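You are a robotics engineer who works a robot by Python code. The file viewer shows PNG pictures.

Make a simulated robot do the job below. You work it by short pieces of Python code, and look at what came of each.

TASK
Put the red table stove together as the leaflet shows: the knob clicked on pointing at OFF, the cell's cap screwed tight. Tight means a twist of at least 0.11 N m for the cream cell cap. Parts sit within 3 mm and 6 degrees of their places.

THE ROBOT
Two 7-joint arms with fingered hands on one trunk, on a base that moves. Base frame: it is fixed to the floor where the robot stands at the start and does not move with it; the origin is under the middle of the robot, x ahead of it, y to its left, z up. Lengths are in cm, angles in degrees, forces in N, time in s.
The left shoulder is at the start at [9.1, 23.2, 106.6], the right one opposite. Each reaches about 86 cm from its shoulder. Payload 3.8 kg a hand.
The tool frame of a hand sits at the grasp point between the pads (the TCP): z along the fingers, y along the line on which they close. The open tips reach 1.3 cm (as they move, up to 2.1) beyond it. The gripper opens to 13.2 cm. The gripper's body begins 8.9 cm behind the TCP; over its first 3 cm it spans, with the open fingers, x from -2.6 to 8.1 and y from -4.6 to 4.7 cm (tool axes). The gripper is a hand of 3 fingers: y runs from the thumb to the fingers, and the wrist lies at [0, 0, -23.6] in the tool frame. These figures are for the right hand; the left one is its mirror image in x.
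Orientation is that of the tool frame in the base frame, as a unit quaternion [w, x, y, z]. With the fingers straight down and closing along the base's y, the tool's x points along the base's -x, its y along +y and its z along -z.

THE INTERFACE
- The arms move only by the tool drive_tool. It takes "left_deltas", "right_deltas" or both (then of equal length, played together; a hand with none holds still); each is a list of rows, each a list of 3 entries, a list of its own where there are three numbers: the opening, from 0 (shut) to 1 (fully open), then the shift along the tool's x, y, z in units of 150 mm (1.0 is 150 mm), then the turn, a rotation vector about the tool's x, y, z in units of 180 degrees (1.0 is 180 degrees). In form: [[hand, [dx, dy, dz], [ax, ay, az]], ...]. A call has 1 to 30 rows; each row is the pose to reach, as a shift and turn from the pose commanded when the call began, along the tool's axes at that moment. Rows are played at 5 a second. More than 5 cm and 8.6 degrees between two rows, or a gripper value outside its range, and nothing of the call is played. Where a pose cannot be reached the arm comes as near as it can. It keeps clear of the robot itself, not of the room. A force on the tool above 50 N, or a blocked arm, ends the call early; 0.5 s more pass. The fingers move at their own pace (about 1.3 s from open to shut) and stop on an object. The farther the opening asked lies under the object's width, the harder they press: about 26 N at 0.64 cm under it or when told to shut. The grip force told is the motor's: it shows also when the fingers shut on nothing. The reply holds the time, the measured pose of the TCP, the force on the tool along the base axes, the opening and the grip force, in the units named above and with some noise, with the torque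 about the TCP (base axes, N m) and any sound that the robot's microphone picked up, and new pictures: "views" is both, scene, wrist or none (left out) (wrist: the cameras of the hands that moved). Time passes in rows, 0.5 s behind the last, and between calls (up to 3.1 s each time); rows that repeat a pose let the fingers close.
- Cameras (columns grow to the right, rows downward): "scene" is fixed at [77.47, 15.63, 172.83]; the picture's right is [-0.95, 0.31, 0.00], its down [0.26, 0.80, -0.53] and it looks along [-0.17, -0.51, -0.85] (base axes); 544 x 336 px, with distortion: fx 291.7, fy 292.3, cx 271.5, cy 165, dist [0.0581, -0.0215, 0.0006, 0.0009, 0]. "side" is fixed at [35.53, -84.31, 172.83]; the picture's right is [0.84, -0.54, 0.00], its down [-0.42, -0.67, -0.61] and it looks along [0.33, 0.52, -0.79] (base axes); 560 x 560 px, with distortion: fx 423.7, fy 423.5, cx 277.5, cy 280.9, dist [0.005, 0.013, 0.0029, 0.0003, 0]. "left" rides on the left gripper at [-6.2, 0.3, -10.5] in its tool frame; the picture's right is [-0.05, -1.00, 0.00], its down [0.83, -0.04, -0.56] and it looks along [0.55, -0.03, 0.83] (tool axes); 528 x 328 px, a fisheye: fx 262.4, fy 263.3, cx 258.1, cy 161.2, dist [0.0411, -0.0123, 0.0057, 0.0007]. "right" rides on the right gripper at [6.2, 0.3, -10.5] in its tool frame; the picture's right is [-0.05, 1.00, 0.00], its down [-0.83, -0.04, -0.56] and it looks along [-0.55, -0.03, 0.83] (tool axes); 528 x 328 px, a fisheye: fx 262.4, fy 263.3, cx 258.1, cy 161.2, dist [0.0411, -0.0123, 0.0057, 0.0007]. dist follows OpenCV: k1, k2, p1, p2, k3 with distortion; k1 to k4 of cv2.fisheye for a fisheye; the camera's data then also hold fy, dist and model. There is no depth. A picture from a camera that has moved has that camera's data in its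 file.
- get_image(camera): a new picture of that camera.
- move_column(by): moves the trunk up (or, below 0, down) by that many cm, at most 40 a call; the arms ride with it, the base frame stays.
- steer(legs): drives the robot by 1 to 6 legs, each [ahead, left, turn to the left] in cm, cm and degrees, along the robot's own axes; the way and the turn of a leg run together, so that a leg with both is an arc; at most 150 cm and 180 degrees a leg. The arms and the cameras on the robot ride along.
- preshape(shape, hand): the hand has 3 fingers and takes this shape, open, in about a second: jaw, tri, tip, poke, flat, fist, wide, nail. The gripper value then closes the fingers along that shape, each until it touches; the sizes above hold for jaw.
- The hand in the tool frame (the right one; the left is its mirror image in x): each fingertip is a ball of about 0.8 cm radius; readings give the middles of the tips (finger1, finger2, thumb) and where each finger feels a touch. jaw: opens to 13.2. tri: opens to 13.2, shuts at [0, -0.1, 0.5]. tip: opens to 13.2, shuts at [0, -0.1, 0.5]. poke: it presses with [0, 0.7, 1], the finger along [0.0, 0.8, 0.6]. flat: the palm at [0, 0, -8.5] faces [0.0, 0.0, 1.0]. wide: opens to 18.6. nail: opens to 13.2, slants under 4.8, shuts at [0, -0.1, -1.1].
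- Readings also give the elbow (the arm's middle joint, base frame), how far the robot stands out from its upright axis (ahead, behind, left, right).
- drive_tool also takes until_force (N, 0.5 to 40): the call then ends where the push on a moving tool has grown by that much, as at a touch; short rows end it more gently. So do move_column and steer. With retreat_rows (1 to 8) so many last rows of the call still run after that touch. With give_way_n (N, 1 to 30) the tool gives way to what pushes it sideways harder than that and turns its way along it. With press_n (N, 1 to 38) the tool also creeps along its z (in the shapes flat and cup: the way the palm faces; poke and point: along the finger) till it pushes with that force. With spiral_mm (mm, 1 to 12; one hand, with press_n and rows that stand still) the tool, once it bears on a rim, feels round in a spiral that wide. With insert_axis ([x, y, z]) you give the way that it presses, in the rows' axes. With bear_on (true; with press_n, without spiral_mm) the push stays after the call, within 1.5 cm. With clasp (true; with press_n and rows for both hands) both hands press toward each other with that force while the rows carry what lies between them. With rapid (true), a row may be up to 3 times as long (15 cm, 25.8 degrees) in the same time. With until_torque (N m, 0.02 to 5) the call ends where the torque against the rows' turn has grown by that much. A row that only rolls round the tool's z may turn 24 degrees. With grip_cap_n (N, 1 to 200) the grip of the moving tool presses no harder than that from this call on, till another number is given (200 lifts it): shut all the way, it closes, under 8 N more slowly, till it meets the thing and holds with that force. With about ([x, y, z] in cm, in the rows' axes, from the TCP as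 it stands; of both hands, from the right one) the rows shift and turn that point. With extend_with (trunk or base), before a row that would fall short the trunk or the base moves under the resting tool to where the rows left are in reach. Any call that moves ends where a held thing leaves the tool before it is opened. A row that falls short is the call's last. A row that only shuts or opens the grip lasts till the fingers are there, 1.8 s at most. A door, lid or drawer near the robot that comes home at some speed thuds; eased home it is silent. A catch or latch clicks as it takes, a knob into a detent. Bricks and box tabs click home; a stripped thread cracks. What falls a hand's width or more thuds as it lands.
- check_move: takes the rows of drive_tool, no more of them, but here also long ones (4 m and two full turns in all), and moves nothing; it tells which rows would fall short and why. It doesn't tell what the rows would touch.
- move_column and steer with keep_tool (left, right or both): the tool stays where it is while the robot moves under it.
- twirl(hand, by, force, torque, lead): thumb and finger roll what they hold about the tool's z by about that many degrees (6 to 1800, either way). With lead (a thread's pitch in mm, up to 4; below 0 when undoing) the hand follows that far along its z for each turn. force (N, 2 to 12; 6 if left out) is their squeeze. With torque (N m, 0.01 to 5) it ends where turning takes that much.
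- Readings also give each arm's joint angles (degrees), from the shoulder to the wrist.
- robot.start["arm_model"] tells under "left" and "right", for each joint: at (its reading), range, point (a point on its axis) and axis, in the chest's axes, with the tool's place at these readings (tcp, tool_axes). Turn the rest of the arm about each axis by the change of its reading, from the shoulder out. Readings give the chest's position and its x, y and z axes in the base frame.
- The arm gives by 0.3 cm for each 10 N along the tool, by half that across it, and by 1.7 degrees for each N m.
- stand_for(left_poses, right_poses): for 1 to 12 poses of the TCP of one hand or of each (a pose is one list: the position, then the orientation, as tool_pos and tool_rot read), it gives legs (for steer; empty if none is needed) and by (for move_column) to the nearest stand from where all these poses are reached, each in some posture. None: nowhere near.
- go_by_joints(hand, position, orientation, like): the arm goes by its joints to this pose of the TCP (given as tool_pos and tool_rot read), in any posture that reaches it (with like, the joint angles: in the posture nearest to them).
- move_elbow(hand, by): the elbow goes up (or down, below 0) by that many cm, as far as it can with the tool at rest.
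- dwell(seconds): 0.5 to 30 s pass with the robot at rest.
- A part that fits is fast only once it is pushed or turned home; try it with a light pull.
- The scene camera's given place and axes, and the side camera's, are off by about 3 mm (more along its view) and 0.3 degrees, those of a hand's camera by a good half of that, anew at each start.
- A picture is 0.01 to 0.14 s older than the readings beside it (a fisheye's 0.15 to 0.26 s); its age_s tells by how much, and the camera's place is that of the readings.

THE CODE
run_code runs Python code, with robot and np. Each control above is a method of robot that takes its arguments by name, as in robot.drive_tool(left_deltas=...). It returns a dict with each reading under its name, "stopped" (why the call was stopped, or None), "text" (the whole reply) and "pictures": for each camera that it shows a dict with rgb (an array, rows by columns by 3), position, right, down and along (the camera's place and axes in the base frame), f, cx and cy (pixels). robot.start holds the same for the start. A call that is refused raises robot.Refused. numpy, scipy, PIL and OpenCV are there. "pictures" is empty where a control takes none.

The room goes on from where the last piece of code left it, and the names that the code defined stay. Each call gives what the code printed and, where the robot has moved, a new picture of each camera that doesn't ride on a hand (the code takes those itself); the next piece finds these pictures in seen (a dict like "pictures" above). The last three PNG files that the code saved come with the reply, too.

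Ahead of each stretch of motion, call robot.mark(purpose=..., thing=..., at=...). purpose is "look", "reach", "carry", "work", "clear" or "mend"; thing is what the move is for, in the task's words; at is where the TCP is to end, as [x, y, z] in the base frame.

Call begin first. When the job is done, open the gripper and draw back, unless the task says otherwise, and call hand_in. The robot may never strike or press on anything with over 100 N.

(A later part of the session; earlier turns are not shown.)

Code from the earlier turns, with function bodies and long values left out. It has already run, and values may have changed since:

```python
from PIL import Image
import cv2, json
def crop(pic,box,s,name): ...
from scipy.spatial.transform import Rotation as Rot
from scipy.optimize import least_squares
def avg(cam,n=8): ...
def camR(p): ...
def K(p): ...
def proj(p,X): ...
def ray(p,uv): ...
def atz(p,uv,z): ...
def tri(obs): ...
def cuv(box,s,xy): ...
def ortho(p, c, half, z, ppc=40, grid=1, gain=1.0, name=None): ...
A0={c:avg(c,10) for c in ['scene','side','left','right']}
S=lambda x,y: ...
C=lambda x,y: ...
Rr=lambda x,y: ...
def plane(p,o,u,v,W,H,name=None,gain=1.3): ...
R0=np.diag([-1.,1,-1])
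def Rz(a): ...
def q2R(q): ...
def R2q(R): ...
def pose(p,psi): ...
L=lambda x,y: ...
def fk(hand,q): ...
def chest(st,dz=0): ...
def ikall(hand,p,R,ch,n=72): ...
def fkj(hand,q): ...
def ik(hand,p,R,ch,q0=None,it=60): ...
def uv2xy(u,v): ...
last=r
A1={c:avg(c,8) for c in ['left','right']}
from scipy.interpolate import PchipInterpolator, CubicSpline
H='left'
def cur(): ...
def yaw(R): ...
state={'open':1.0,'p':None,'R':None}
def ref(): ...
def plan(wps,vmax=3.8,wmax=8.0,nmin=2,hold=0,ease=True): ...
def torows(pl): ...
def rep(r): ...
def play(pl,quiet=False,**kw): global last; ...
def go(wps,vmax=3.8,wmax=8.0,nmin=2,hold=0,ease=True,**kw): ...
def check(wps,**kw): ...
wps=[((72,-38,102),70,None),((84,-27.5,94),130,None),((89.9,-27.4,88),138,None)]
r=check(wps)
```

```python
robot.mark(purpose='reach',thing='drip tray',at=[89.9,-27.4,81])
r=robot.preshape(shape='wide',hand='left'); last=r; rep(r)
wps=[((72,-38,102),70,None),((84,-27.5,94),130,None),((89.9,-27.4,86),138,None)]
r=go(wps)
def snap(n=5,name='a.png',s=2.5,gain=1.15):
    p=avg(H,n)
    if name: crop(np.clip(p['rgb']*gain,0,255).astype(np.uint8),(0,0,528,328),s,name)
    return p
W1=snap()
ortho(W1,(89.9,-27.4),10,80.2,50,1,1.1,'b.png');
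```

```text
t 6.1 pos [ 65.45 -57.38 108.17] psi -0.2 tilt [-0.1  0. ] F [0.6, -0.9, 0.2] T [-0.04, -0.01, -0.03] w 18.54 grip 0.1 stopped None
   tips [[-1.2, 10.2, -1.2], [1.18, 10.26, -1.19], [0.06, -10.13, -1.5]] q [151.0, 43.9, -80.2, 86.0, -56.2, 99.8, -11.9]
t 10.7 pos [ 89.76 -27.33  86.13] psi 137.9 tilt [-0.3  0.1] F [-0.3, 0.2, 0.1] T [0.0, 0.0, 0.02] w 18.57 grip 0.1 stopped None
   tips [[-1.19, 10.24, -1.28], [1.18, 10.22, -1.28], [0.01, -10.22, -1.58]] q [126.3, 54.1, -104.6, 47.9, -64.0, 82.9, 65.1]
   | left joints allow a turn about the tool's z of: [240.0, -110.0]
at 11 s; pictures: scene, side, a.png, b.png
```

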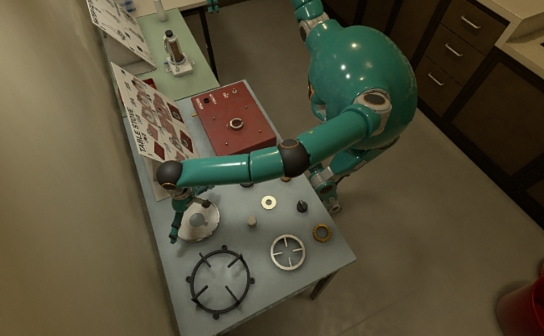

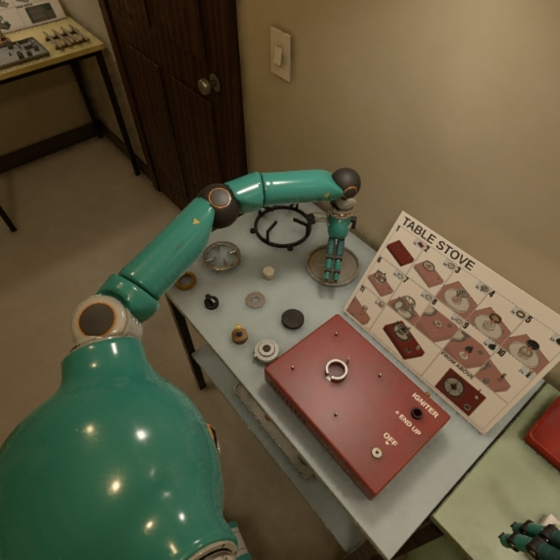

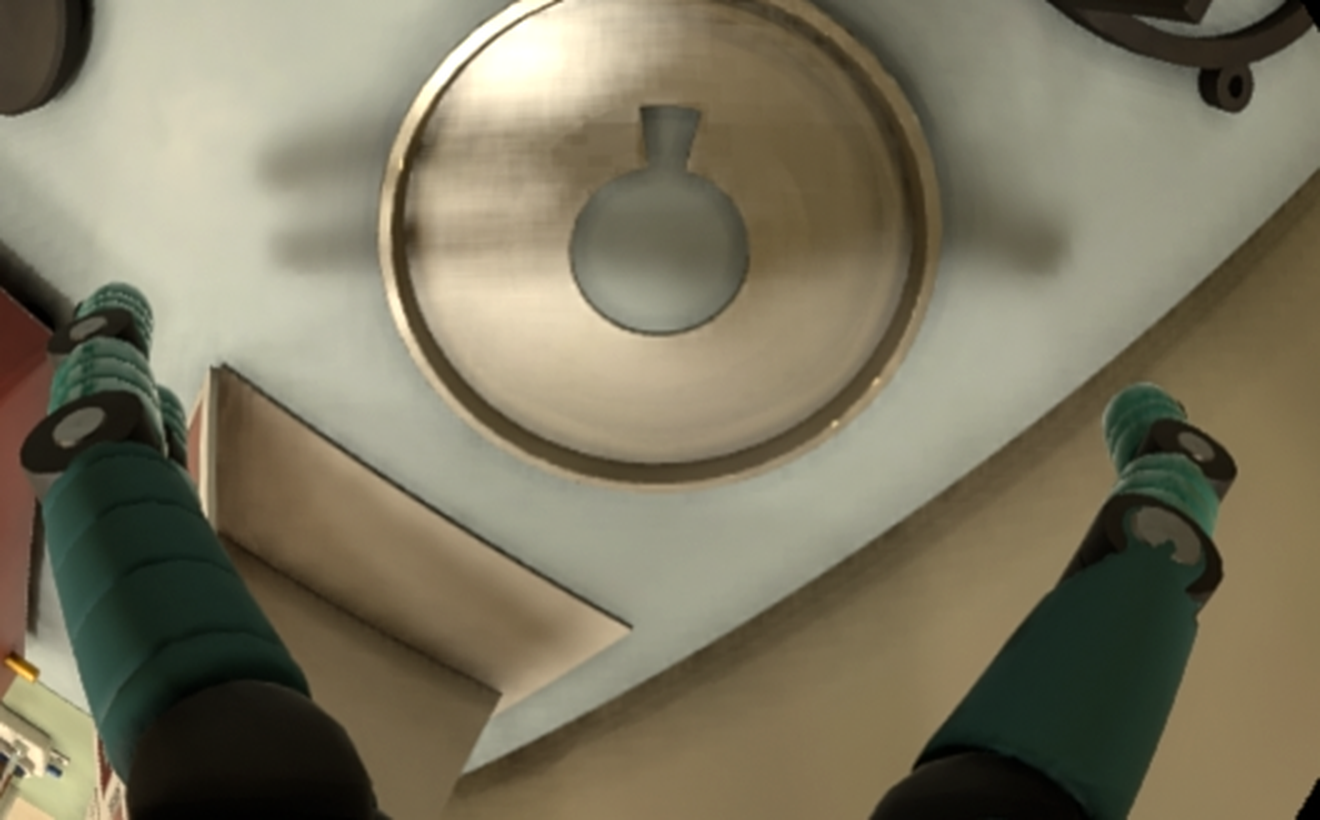

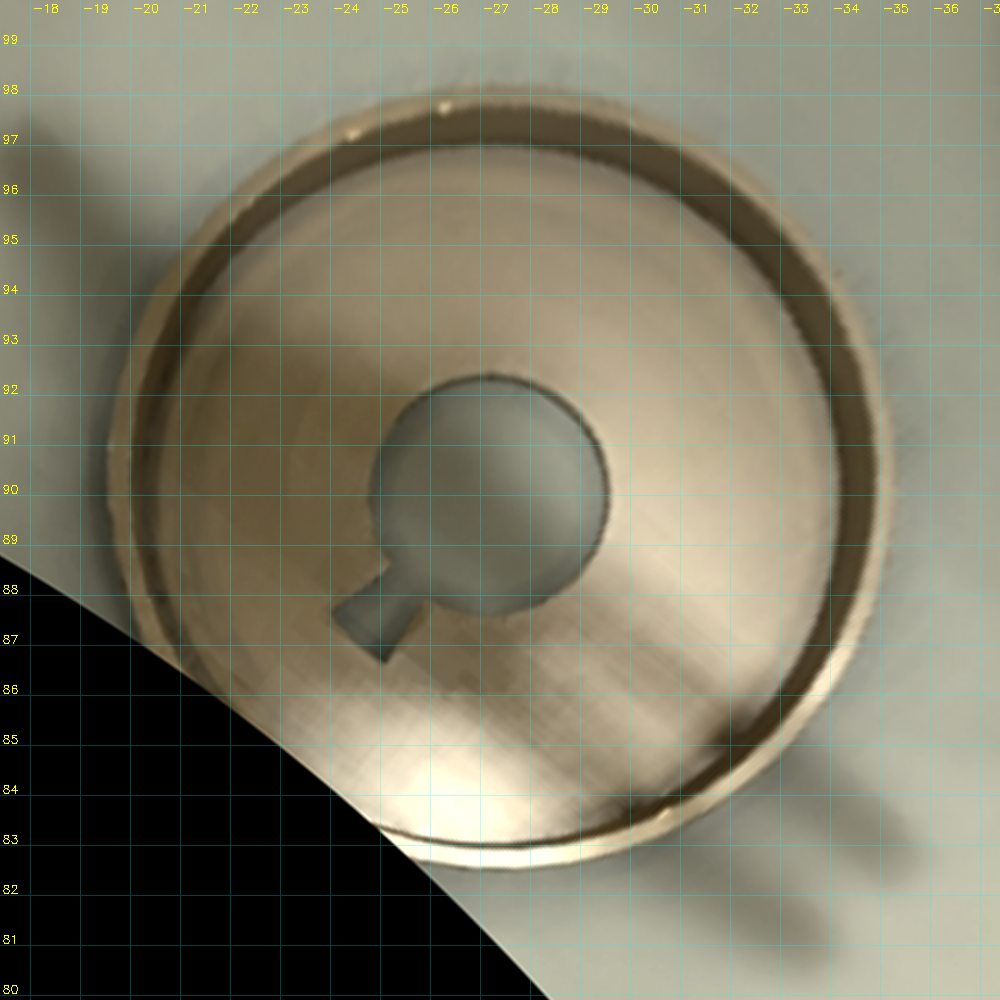

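```python
r=go([((90.0,-27.25,82.0),137,0.86)],vmax=1.5)
W2=snap()
```

```text
t 12.1 pos [ 89.99 -27.3   81.82] psi 136.8 tilt [0.1 0.2] F [-0.5, 0.1, 0.0] T [0.0, -0.01, -0.03] w 15.84 grip 0.0 stopped None
   tips [[-1.21, 8.53, -0.34], [1.23, 8.64, -0.3], [-0.06, -8.34, -0.23]] q [122.2, 52.9, -104.4, 47.4, -64.8, 79.0, 63.9]
   | left joints allow a turn about the tool's z of: [230.0, -110.0]
at 12 s; pictures: scene, side, a.png
```

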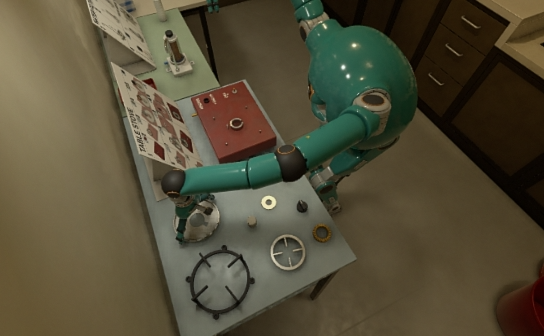

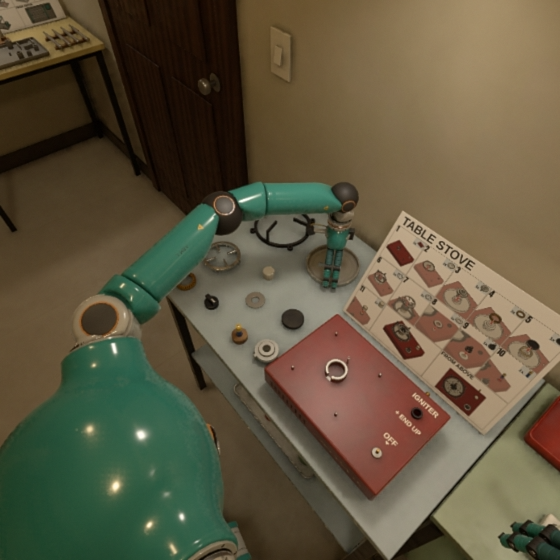

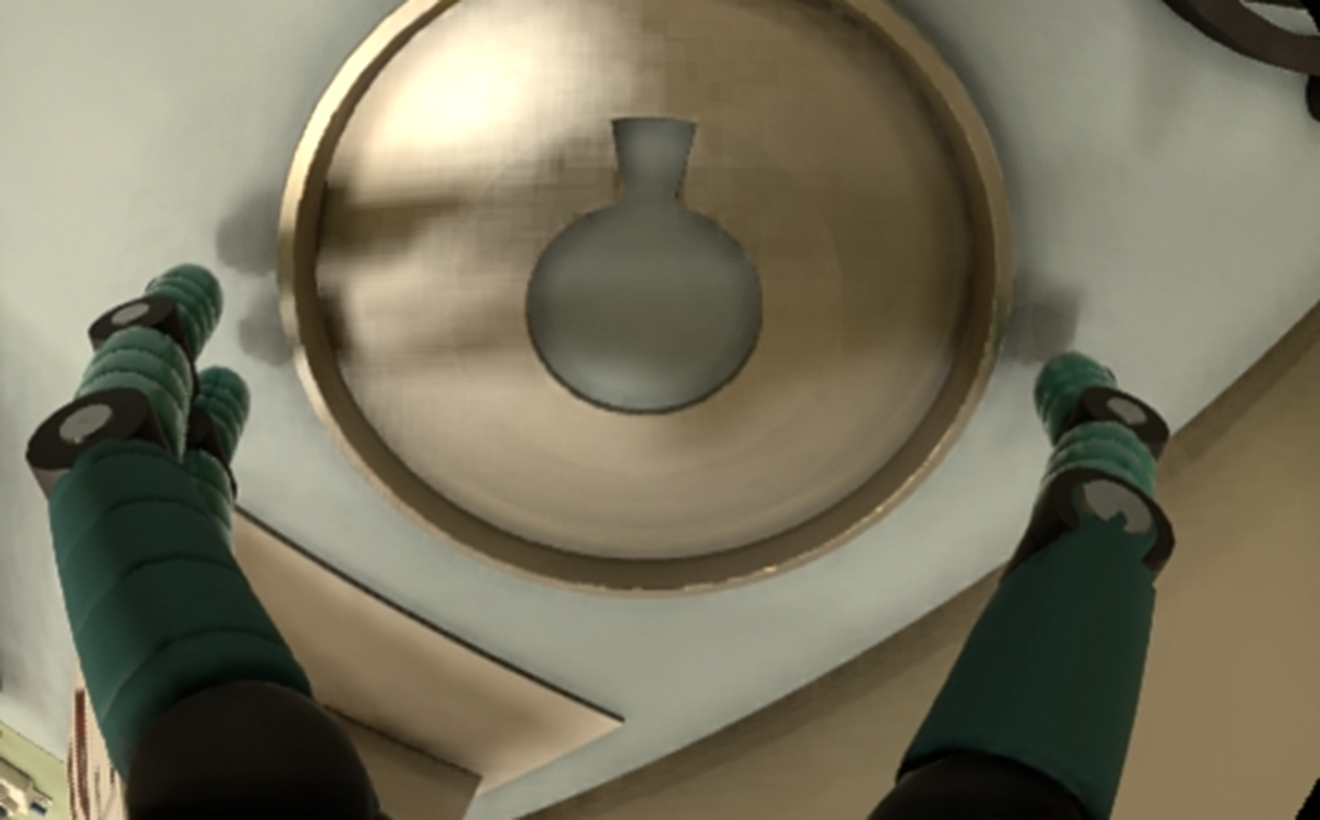

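```python
from scipy.ndimage import map_coordinates, gaussian_filter
CAMT={'left':(np.array([-6.2,.3,-10.5]),None)}
p_=robot.start
def toolpose(p):
    Rc=camR(p)  # rows: right, down, along in base
    R=Rc.T@CT; return p['position']-R@CP,R
# camera in tool frame from the start data
Rt=q2R(robot.start['left_tool_rot']); 
CT=camR(A0['left'])@Rt; CP=Rt.T@(A0['left']['position']-np.array(robot.start['left_tool_pos'])); print(CT.round(4),CP)
u_,s_,v_=np.linalg.svd(np.array([[-0.0523,-0.9986,0],[0.8300,-0.0435,-0.556],[0.5553,-0.029,0.8312]])); CT=u_@v_; CP=np.array([-6.2,.3,-10.5])
def edges(p,c,r,z,a0=0,a1=360,w=.3,sign=0,n=72,ch=None,minc=3):
    g=p['rgb'].astype(float); 
    g=g.mean(2) if ch is None else g@np.array(ch,float)
    g=gaussian_filter(g,.6); out=[]
    for a in np.radians(np.linspace(a0,a1,n,endpoint=False)):
        rr=np.linspace(r-w,r+w,41); X=np.c_[c[0]+rr*np.cos(a),c[1]+rr*np.sin(a),np.full(41,z)]
        uv=proj(p,X)
        if uv.min()<1 or uv[:,0].max()>g.shape[1]-2 or uv[:,1].max()>g.shape[0]-2: continue
        v=map_coordinates(g,[uv[:,1],uv[:,0]],order=3,prefilter=False); d=np.gradient(v)/ (np.linalg.norm(uv[-1]-uv[0])/40)
        d=np.abs(d) if sign==0 else d*sign
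        i=np.argmax(d)
        if 0<i<40 and d[i]>minc: out.append(uv[i])
    return np.array(out)
def fitc(obs,c,r,z,fixz=False,fixr=False,quiet=False):
    def f(x):
        zz=z if fixz else x[3]; rr=r if fixr else x[2]
        return np.r_[np.concatenate([np.linalg.norm(atz(p,e,zz)[:,:2]-x[:2],axis=1)-rr for p,e in obs]),1e-4*(x[2]-r),1e-4*(x[3]-z)]
    s=least_squares(f,[c[0],c[1],r,z],loss='soft_l1',f_scale=.03)
    if not quiet: print('circle',s.x.round(3),'n',len(s.fun)-2,'mad',np.median(np.abs(s.fun)).round(3))
    return s.x
def circ(p,c,r,z,fixr=False,**kw):
    e=edges(p,c,r,z,**kw); return fitc([(p,e)],c,r,z,fixz=not fixr,fixr=fixr),e
for W in (W1,W2): print(toolpose(W)[0].round(2),yaw(toolpose(W)[1]).round(2))
x1,e1=circ(W1,(90,-27.2),2.4,80.0,sign=1,a0=160,a1=475); x2,e2=circ(W2,(90,-27.2),2.4,80.0,sign=1,a0=160,a1=475)
fitc([(W1,e1),(W2,e2)],(90,-27.2),2.4,80)
ortho(W2,(89.9,-27.4),10,80.0,50,1,1.1,'b.png');
```

```text
[[-0.0509 -0.9987 -0.0015]
 [ 0.8286 -0.0414 -0.5583]
 [ 0.5575 -0.0296  0.8296]] [ -6.262095     0.41749791 -10.61749791]
[ 89.72 -27.42  86.15] 137.89
[ 89.88 -27.27  81.92] 136.9
circle [ 90.063 -27.239   2.458  80.   ] n 68 mad 0.008
circle [ 89.771 -27.228   2.522  80.   ] n 54 mad 0.007
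circle [ 90.294 -27.448   2.587  79.146] n 122 mad 0.037
at 12 s; pictures: b.png
```

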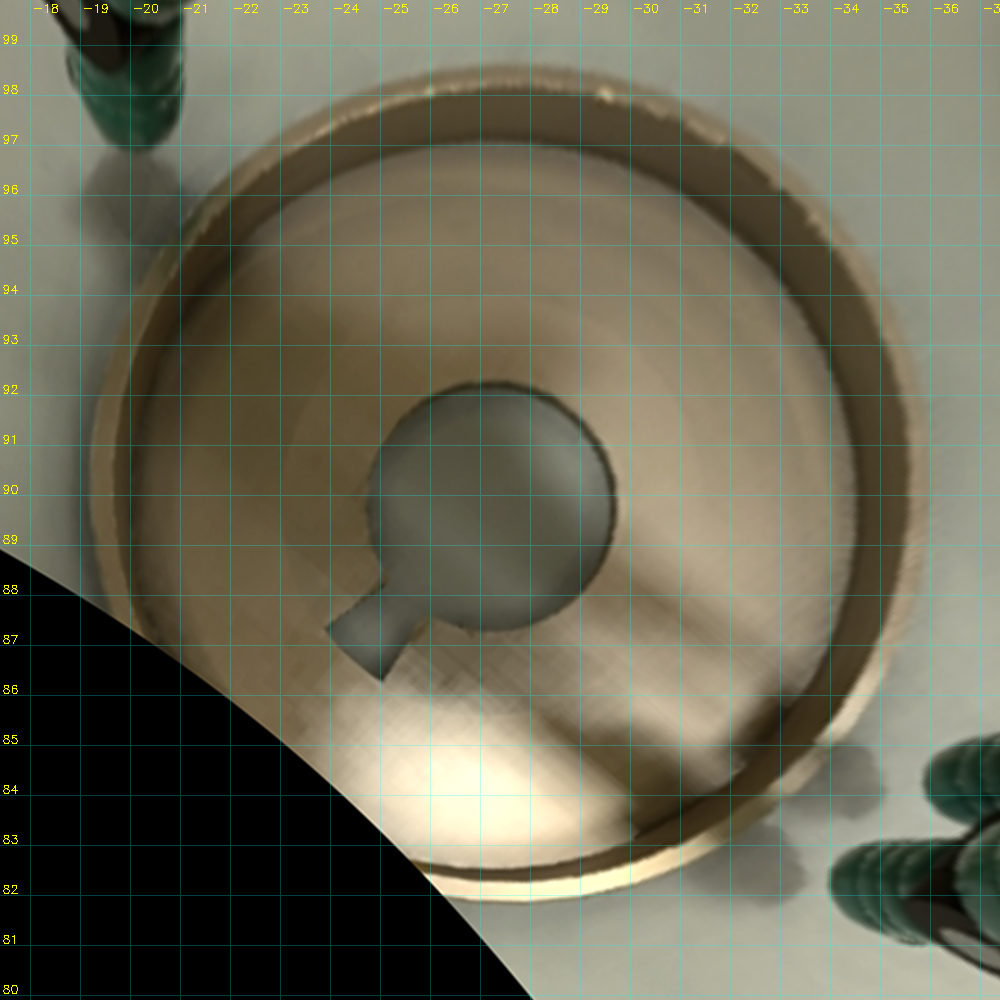

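```python
for i in range(8):
    r=robot.get_image(camera='left'); p=r['pictures']['left']; tp,tR=toolpose(p)
    print(p['position'],tp.round(2),round(yaw(tR),2),Rot.from_matrix(tR@(Rz(yaw(tR))@R0).T).as_rotvec(degrees=True).round(2),p['age_s'],r['taken'])
    circ(p,(89.8,-27.2),2.5,80.0,sign=1,a0=160,a1=475)
print(r['text'])
```

```text
[ 85.19 -23.26  92.44] [ 89.88 -27.27  81.92] 136.9 [ 0.01  0.24 -0.  ] 0.253 
circle [ 89.776 -27.229   2.521  80.   ] n 71 mad 0.006
[ 85.19 -23.26  92.44] [ 89.88 -27.27  81.92] 136.9 [ 0.01  0.24 -0.  ] 0.253 
circle [ 89.776 -27.229   2.52   80.   ] n 71 mad 0.007
[ 85.19 -23.26  92.44] [ 89.88 -27.27  81.92] 136.9 [ 0.01  0.24 -0.  ] 0.253 
circle [ 89.776 -27.229   2.521  80.   ] n 71 mad 0.007
[ 85.19 -23.26  92.44] [ 89.88 -27.27  81.92] 136.9 [ 0.01  0.24 -0.  ] 0.253 
circle [ 89.776 -27.229   2.52   80.   ] n 71 mad 0.007
[ 85.19 -23.26  92.44] [ 89.88 -27.27  81.92] 136.9 [ 0.01  0.24 -0.  ] 0.253 
circle [ 89.776 -27.228   2.521  80.   ] n 71 mad 0.006
[ 85.19 -23.26  92.44] [ 89.88 -27.27  81.92] 136.9 [ 0.01  0.24 -0.  ] 0.253 
circle [ 89.776 -27.229   2.521  80.   ] n 71 mad 0.007
[ 85.19 -23.26  92.44] [ 89.88 -27.27  81.92] 136.9 [ 0.01  0.24 -0.  ] 0.253 
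circle [ 89.776 -27.228   2.521  80.   ] n 71 mad 0.007
[ 85.19 -23.26  92.44] [ 89.88 -27.27  81.92] 136.9 [ 0.01  0.24 -0.  ] 0.253 
circle [ 89.776 -27.228   2.521  80.   ] n 71 mad 0.007
taken
at 12 s; pictures: none, as the robot has not moved
```

```python
def overlay(p,curves,box=(0,0,528,328),s=2.5,name='a.png',gain=1.15):
    im=np.array(Image.fromarray(np.clip(p['rgb']*gain,0,255).astype(np.uint8)).crop(box).resize((int((box[2]-box[0])*s),int((box[3]-box[1])*s)),Image.LANCZOS))
    cols=[(255,0,255),(0,255,255),(255,255,0),(0,255,0),(80,120,255),(255,255,255)]
    for i,X in enumerate(curves):
        uv=(proj(p,np.array(X).reshape(-1,3))-box[:2]+.5)*s-.5
        for q in uv: cv2.circle(im,(int(round(q[0])),int(round(q[1]))),1,cols[i%6],-1)
    Image.fromarray(im).save(name); return im
def ring(c,r,z,n=60): a=np.linspace(0,2*np.pi,n,endpoint=False); return np.c_[c[0]+r*np.cos(a),c[1]+r*np.sin(a),np.full(n,z)]
def ball(p,c,r,n=30):
    d=c-p['position']; d/=np.linalg.norm(d); a=np.cross(d,[1,0,0.]); a/=np.linalg.norm(a); b=np.cross(d,a); t=np.linspace(0,2*np.pi,n)[:,None]
    return c+r*(np.cos(t)*a+np.sin(t)*b)
def tipballs(p):
    tp,tR=toolpose(p); return [ball(p,tp+tR@np.array(t),.8) for t in last[H+'_fingertips']]
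overlay(W2,tipballs(W2),(20,80,180,200),6,'a.png'); overlay(W2,tipballs(W2),(370,110,500,220),6,'b.png');
```

```text
at 12 s; pictures: a.png, b.png
```

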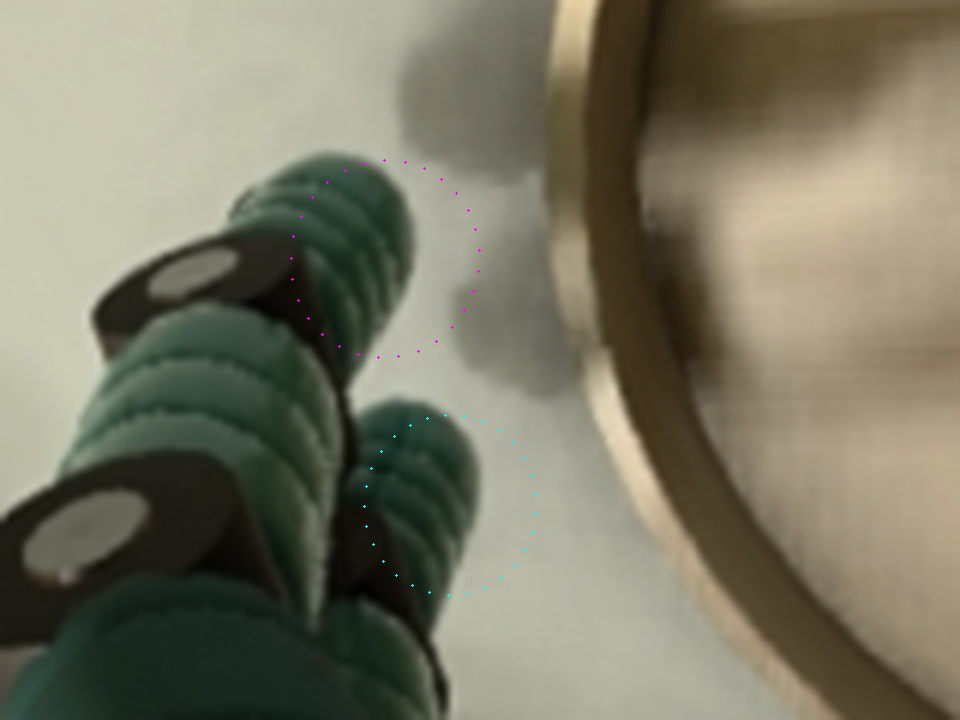

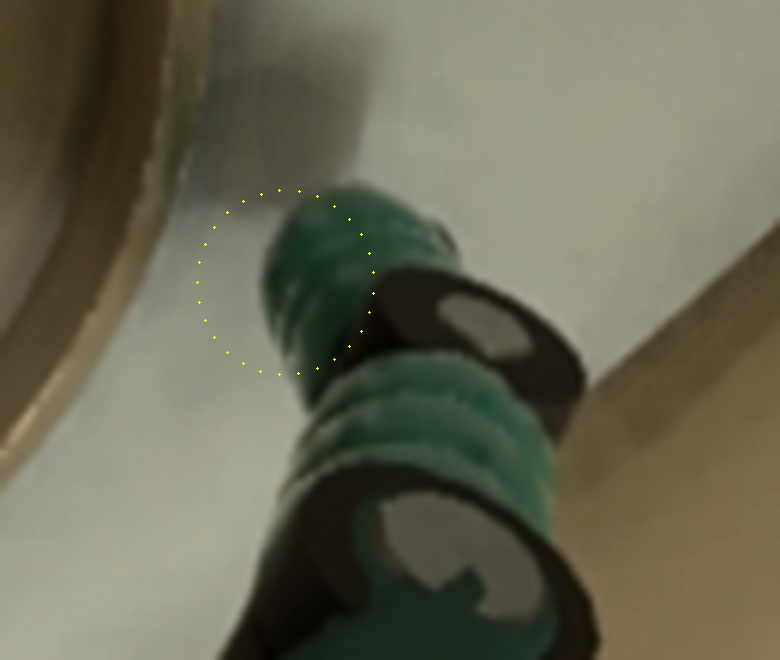

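```python
r=go([((89.95,-27.22,79.7),137,0.86)],vmax=.25,ease=False,until_force=2.5)
W3=snap()
print(toolpose(W3)[0].round(2)); x3,e3=circ(W3,(89.8,-27.2),2.5,80.0,sign=1,a0=160,a1=475)
overlay(W3,tipballs(W3));
```

```text
t 14.4 pos [ 90.04 -27.22  80.36] psi 136.8 tilt [0.1 0.1] F [-0.9, 0.1, 1.3] T [0.01, -0.03, 0.01] w 15.99 grip 0.0 stopped stopped in row 9 (left hand): the force on the tool changed by as much as was asked; the commanded pose now lies on the row's line, as far along as the tool got
   tips [[-1.22, 8.78, -0.38], [1.17, 8.73, -0.37], [-0.09, -8.95, -0.43]] q [120.7, 52.4, -104.3, 47.1, -65.0, 77.6, 63.8]
   | left_touch: [-, -, [0.0, -8.87, 0.4]]
   | left joints allow a turn about the tool's z of: [230.0, -110.0]
   | stopped in row 9 (left hand): the force on the tool changed by as much as was asked; the commanded pose now lies on the row's line, as far along as the tool got
[ 90.   -27.16  80.3 ]
circle [ 89.862 -27.241   2.538  80.   ] n 70 mad 0.009
at 14 s; pictures: scene, side, a.png
```

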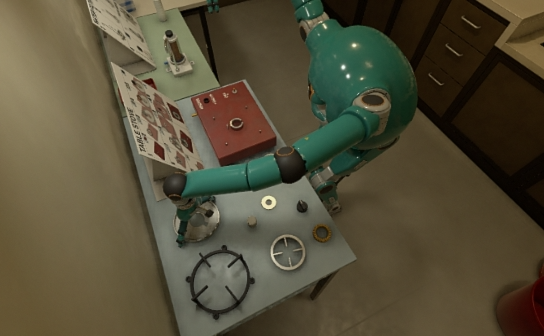

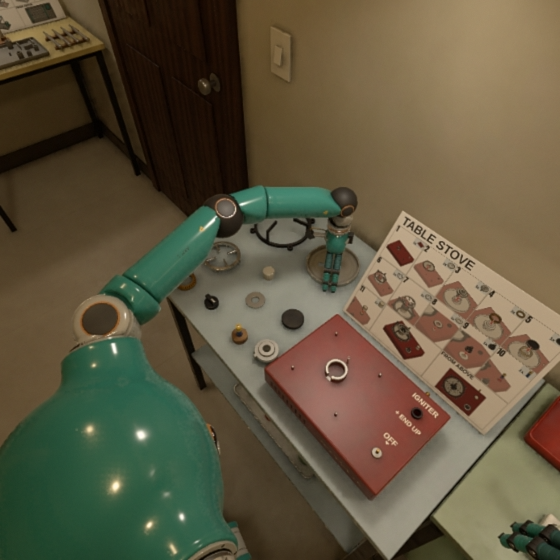

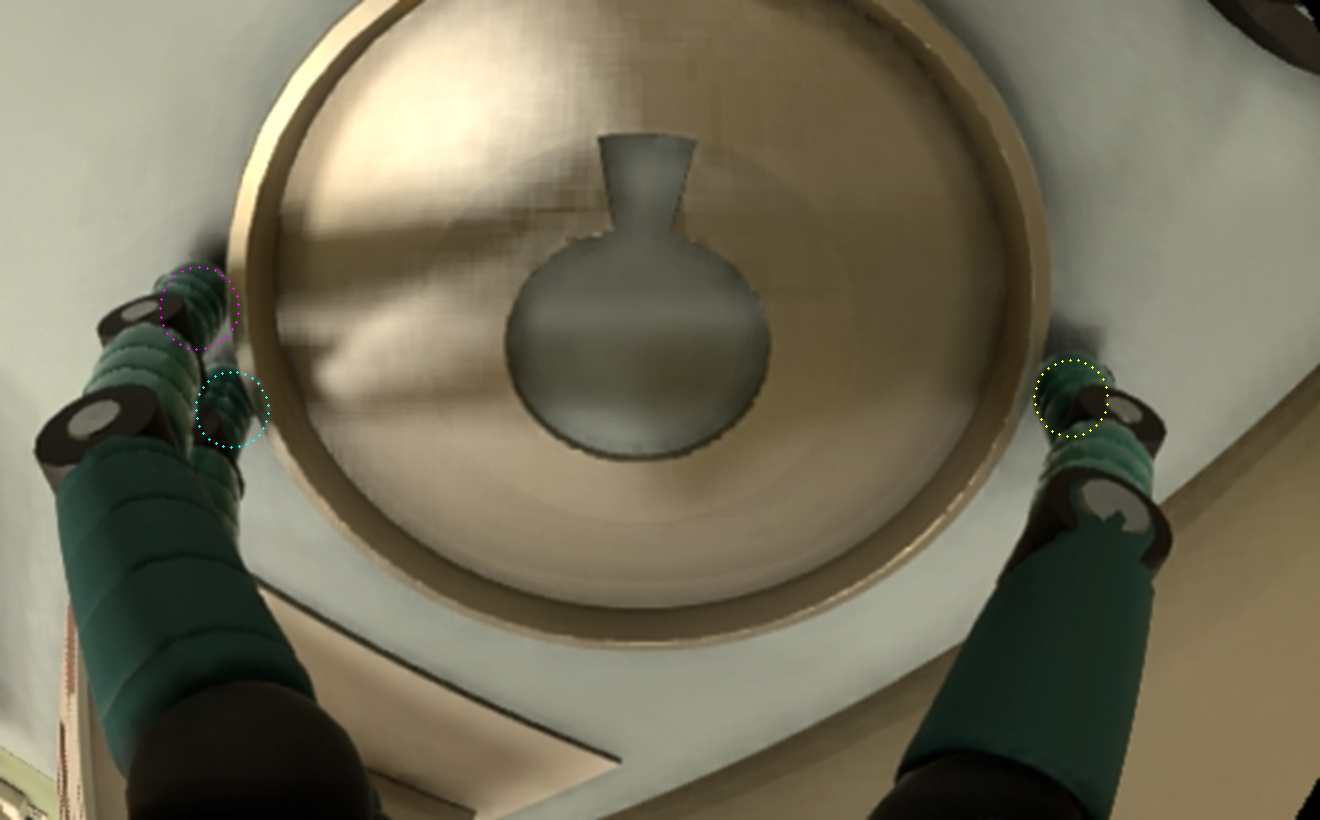

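```python
TAB=79.95
p,R=cur(); state['p']=np.array([89.96,-27.22,80.3]); state['R']=Rz(137)@R0
Rg=Rz(137)@R0; g=np.array([89.9,-27.24,80.68])
r=play([(g,Rg,.85),(g,Rg,.70),(g,Rg,.70),(g,Rg,.70)],grip_cap_n=12)
W4=snap()
print(toolpose(W4)[0].round(2)); x4,e4=circ(W4,(89.8,-27.2),2.5,80.0,sign=1,a0=160,a1=475)
overlay(W4,tipballs(W4));
```

```text
t 15.6 pos [ 89.87 -27.3   80.83] psi 136.8 tilt [ 0.1 -0. ] F [0.3, 0.5, 2.2] T [0.01, -0.01, 0.0] w 14.7 grip 11.4 stopped None
   tips [[-1.23, 8.13, 0.14], [1.19, 8.2, 0.04], [0.0, -8.25, -0.04]] q [121.2, 52.8, -104.3, 47.8, -65.1, 77.8, 64.2]
   | left_mean force: [-0.09, 0.26, 1.86]
   | left_touch: [[-1.17, 7.45, -0.44], [1.09, 7.54, -0.28], [-0.05, -7.54, -0.37]]
   | left joints allow a turn about the tool's z of: [230.0, -110.0]
[ 89.93 -27.31  80.67]
circle [ 89.88  -27.296   2.518  80.   ] n 70 mad 0.008
at 16 s; pictures: scene, side, a.png
```

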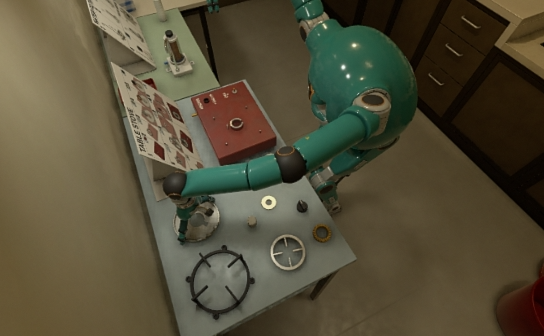

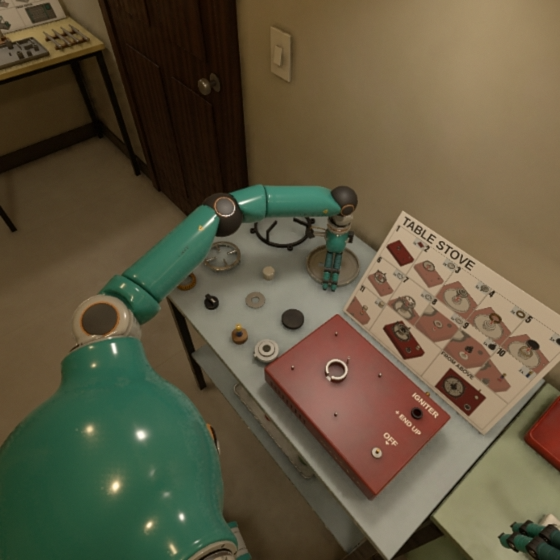

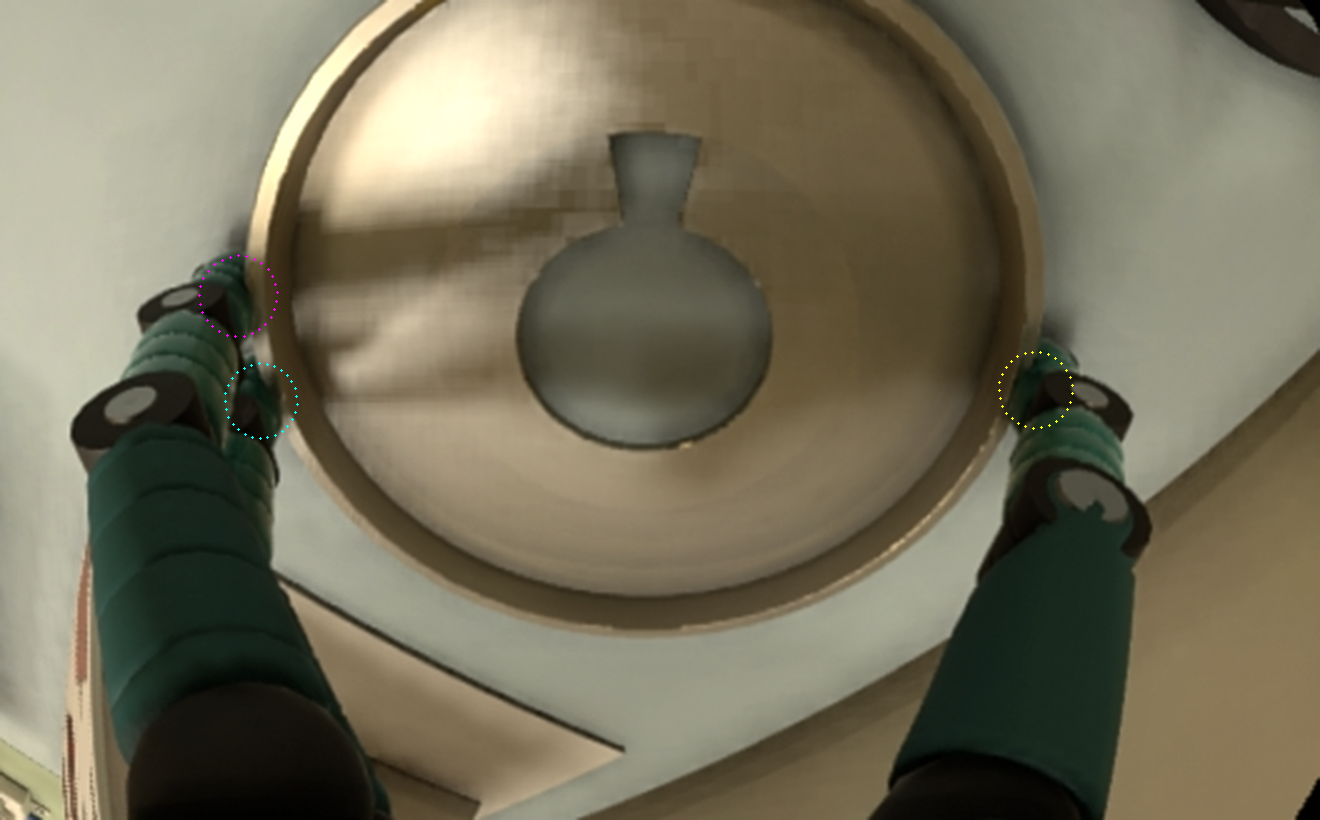

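```python
xc,ec=circ(A1['left'],(67.9,-56.6),2.3,89.05,sign=-1,a0=-150,a1=160,w=.4); print(xc)
robot.mark(purpose='carry',thing='drip tray',at=[67.9,-56.6,88.2])
wps=[((89.3,-27.3,84),137,None),((81,-29.5,91),100,None),((71,-45,93.5),40,None),((67.9,-56.6,92.4),7.3,None)]
r=go(wps,hold=2)
W5=snap()
print(toolpose(W5)[0].round(2))
```

```text
circle [ 68.313 -56.755   2.329  89.05 ] n 49 mad 0.007
[ 68.31252384 -56.75500964   2.32925596  89.05      ]
t 20.2 pos [ 67.95 -56.52  92.42] psi 7.3 tilt [0. 0.] F [-0.2, -0.2, -0.7] T [-0.02, -0.01, 0.0] w 14.63 grip 12.0 stopped None
   tips [[-1.23, 8.13, 0.14], [1.17, 8.16, 0.08], [0.0, -8.25, -0.04]] q [137.2, 44.7, -86.9, 98.3, -68.9, 84.2, -1.3]
   | left_mean force: [0.07, 0.19, -0.43]
   | left_touch: [[-1.22, 7.55, -0.41], [1.08, 7.35, -0.4], [0.01, -7.53, -0.41]]
   | left joints allow a turn about the tool's z of: [170.0, -190.0]
[ 67.9  -56.62  92.46]
at 20 s; pictures: scene, side, a.png
```

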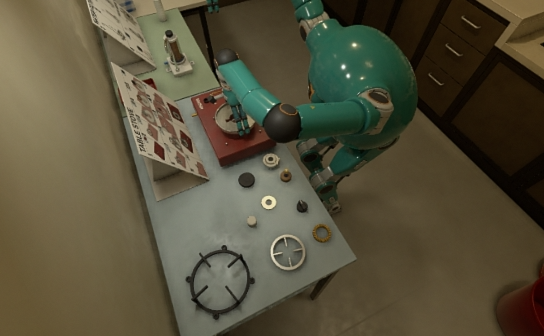

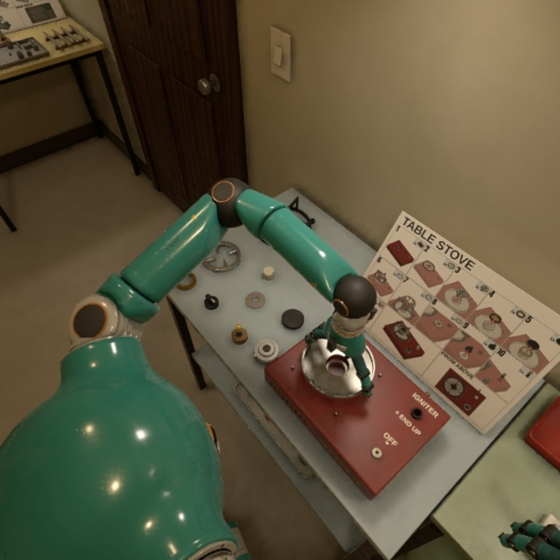

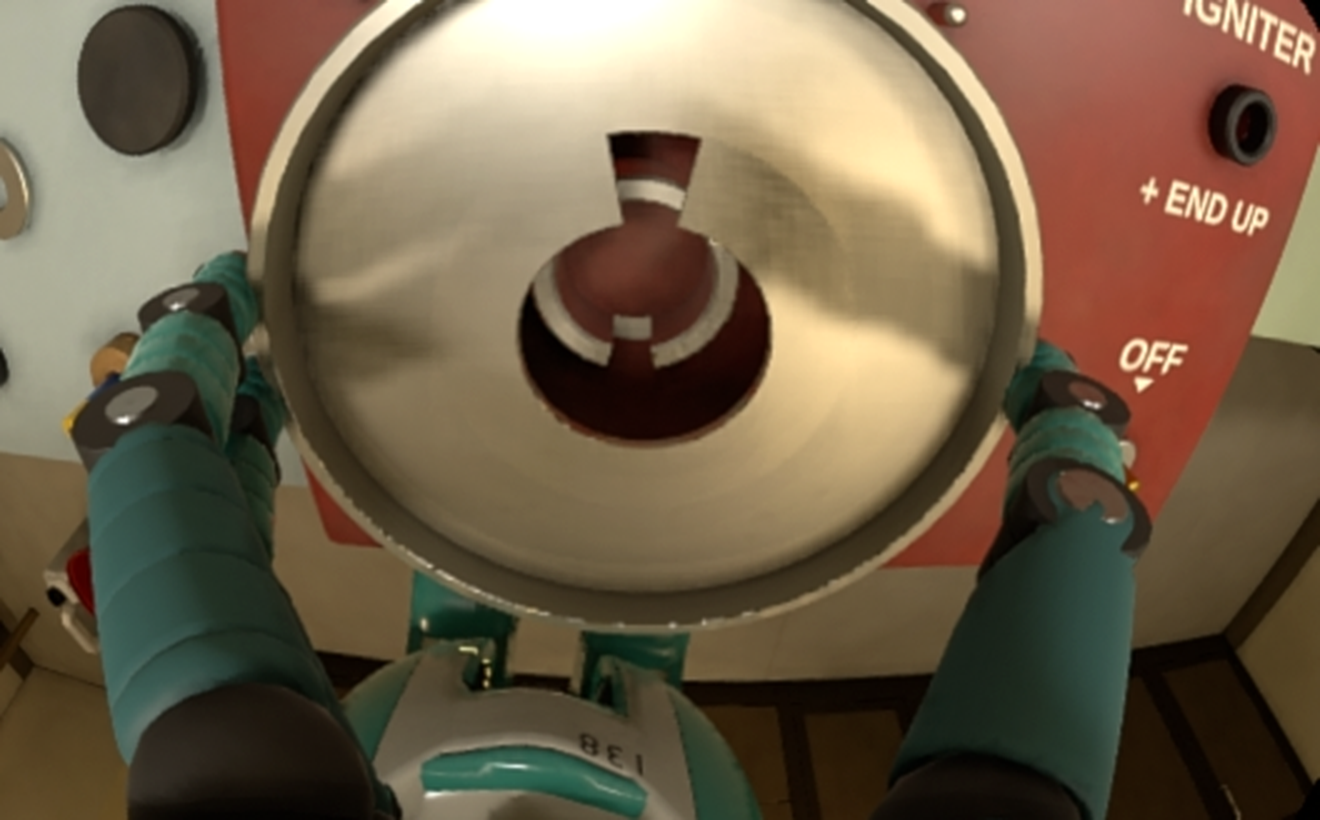

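```python
tp,tR=toolpose(W5)
xi,ei=circ(A1['left'],(68.3,-56.75),1.85,89.05,sign=1,a0=-150,a1=160,w=.3)
xh,eh=circ(W5,(67.9,-56.6),2.5,tp[2]-.6,sign=1,a0=30,a1=345,w=.15)
ortho(W5,(68,-56.6),5,89.05,90,1,1.3,'a.png'); ortho(W5,(68,-56.6),5,tp[2]-.6,90,1,1.0,'b.png');
ortho(A1['left'],(67,-60),(8,17),87.4,40,1,1.1,'c.png');
```

```text
circle [ 68.331 -56.765   1.859  89.05 ] n 72 mad 0.006
circle [ 68.008 -56.588   2.473  91.864] n 55 mad 0.009
at 20 s; pictures: a.png, b.png, c.png
```

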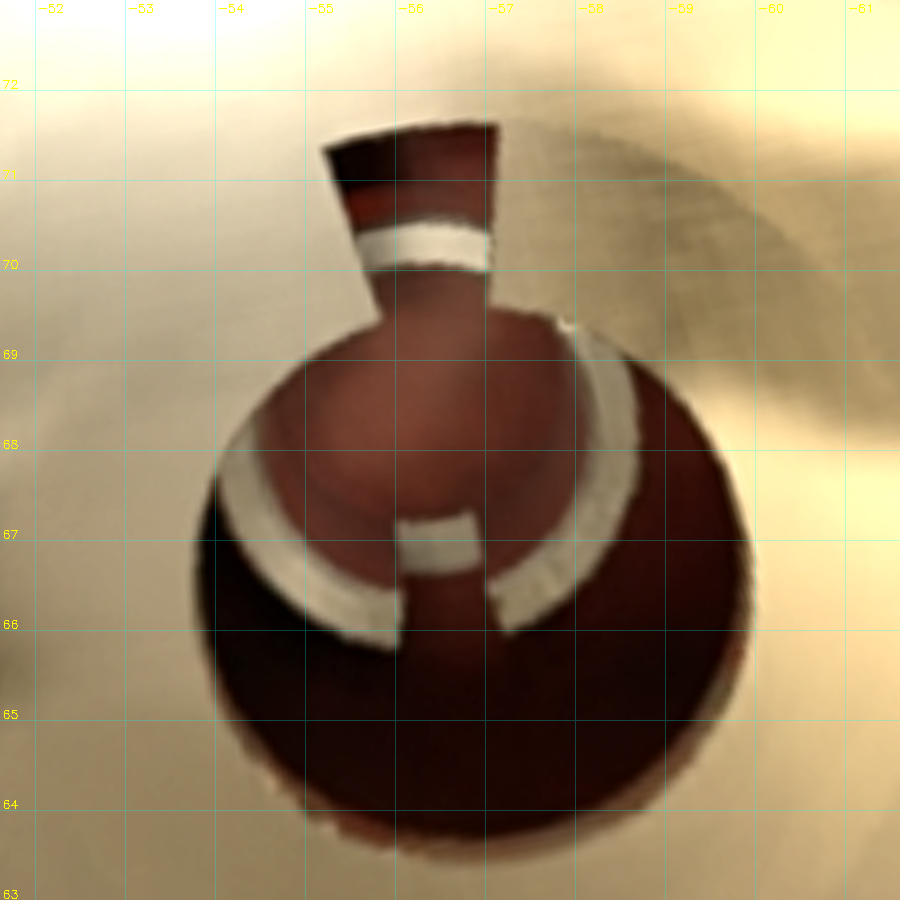

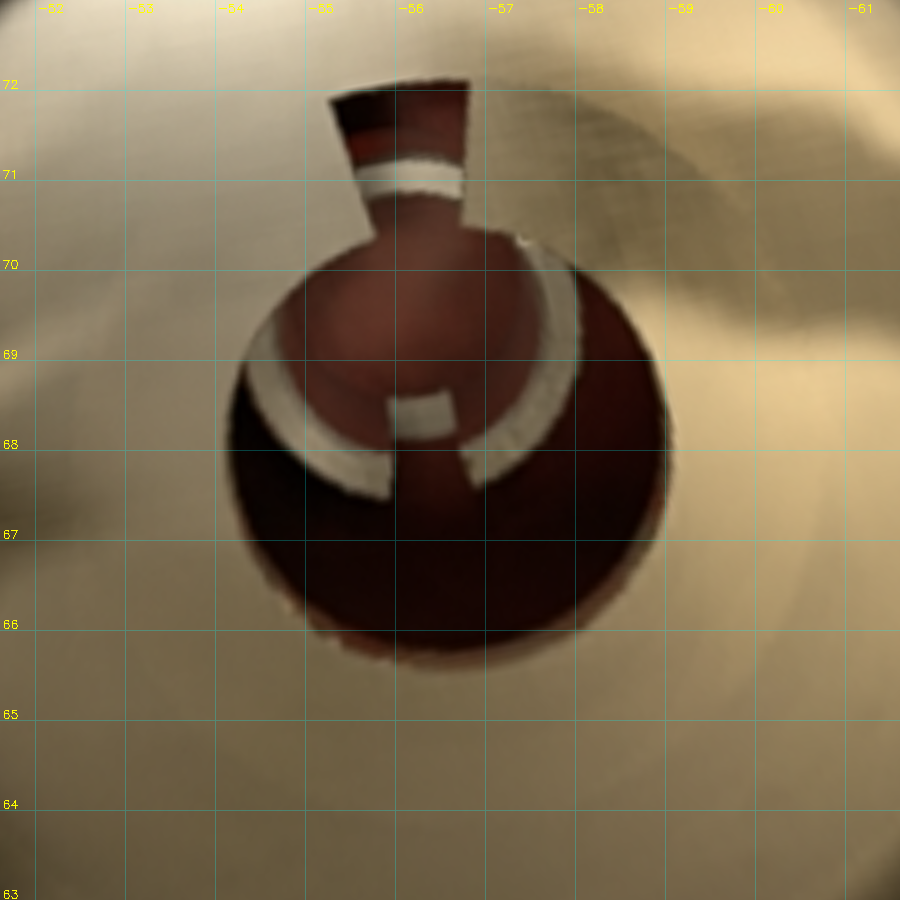

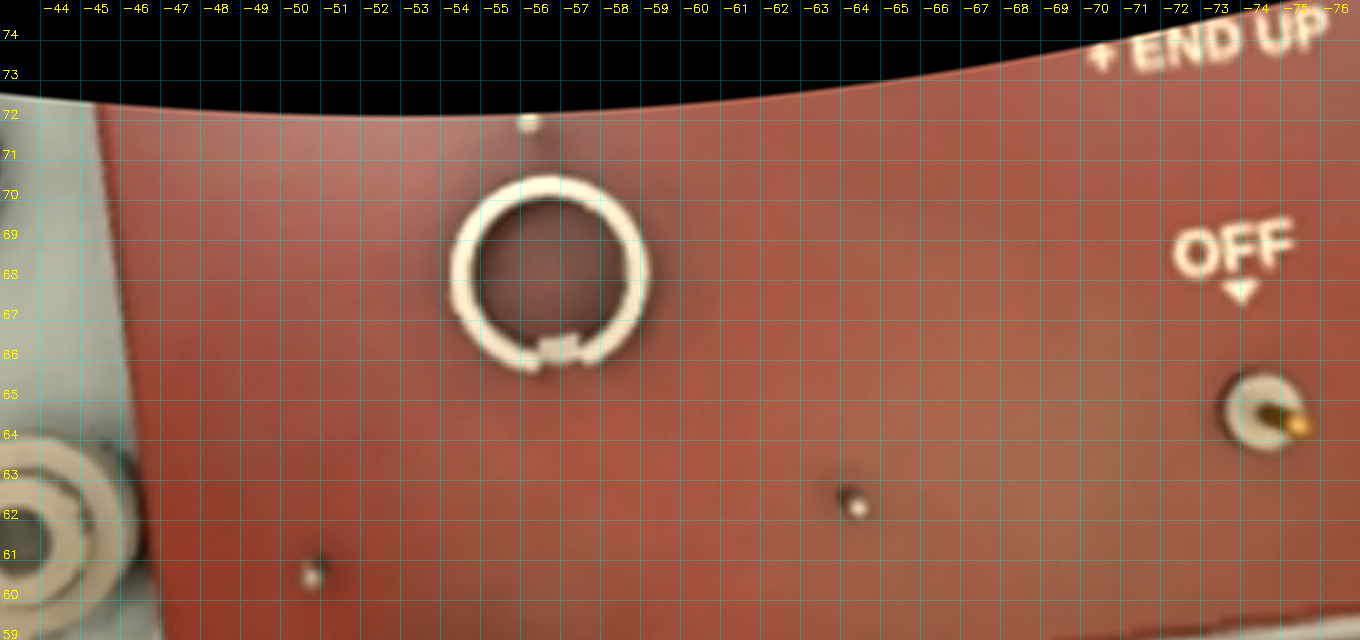

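```python
r=go([((68.12,-56.38,90.4),7.2,None)],vmax=.8,hold=2,until_force=3)
W6=snap(name=None); tp,tR=toolpose(W6); print(tp)
xh,eh=circ(W6,tp[:2]+[.1,0],2.5,tp[2]-.6,sign=1,a0=30,a1=345,w=.15)
ortho(W6,(68,-56.6),5,89.2,90,1,1.2,'a.png');
```

```text
t 21.8 pos [ 68.08 -56.47  90.35] psi 7.3 tilt [0. 0.] F [1.1, -0.9, 0.6] T [0.01, 0.0, -0.01] w 14.63 grip 12.0 stopped None
   tips [[-1.23, 8.13, 0.14], [1.17, 8.16, 0.08], [0.0, -8.25, -0.04]] q [136.3, 44.5, -89.0, 99.0, -70.1, 81.6, -1.3]
   | left_mean force: [-0.15, 0.11, -1.2]
   | left_touch: [[-1.24, 7.43, -0.41], [1.17, 7.42, -0.4], [0.01, -7.48, -0.42]]
   | left joints allow a turn about the tool's z of: [170.0, -200.0]
[ 68.12838929 -56.40415458  90.42613455]
circle [ 68.263 -56.36    2.477  89.826] n 70 mad 0.017
at 22 s; pictures: scene, side, a.png
```

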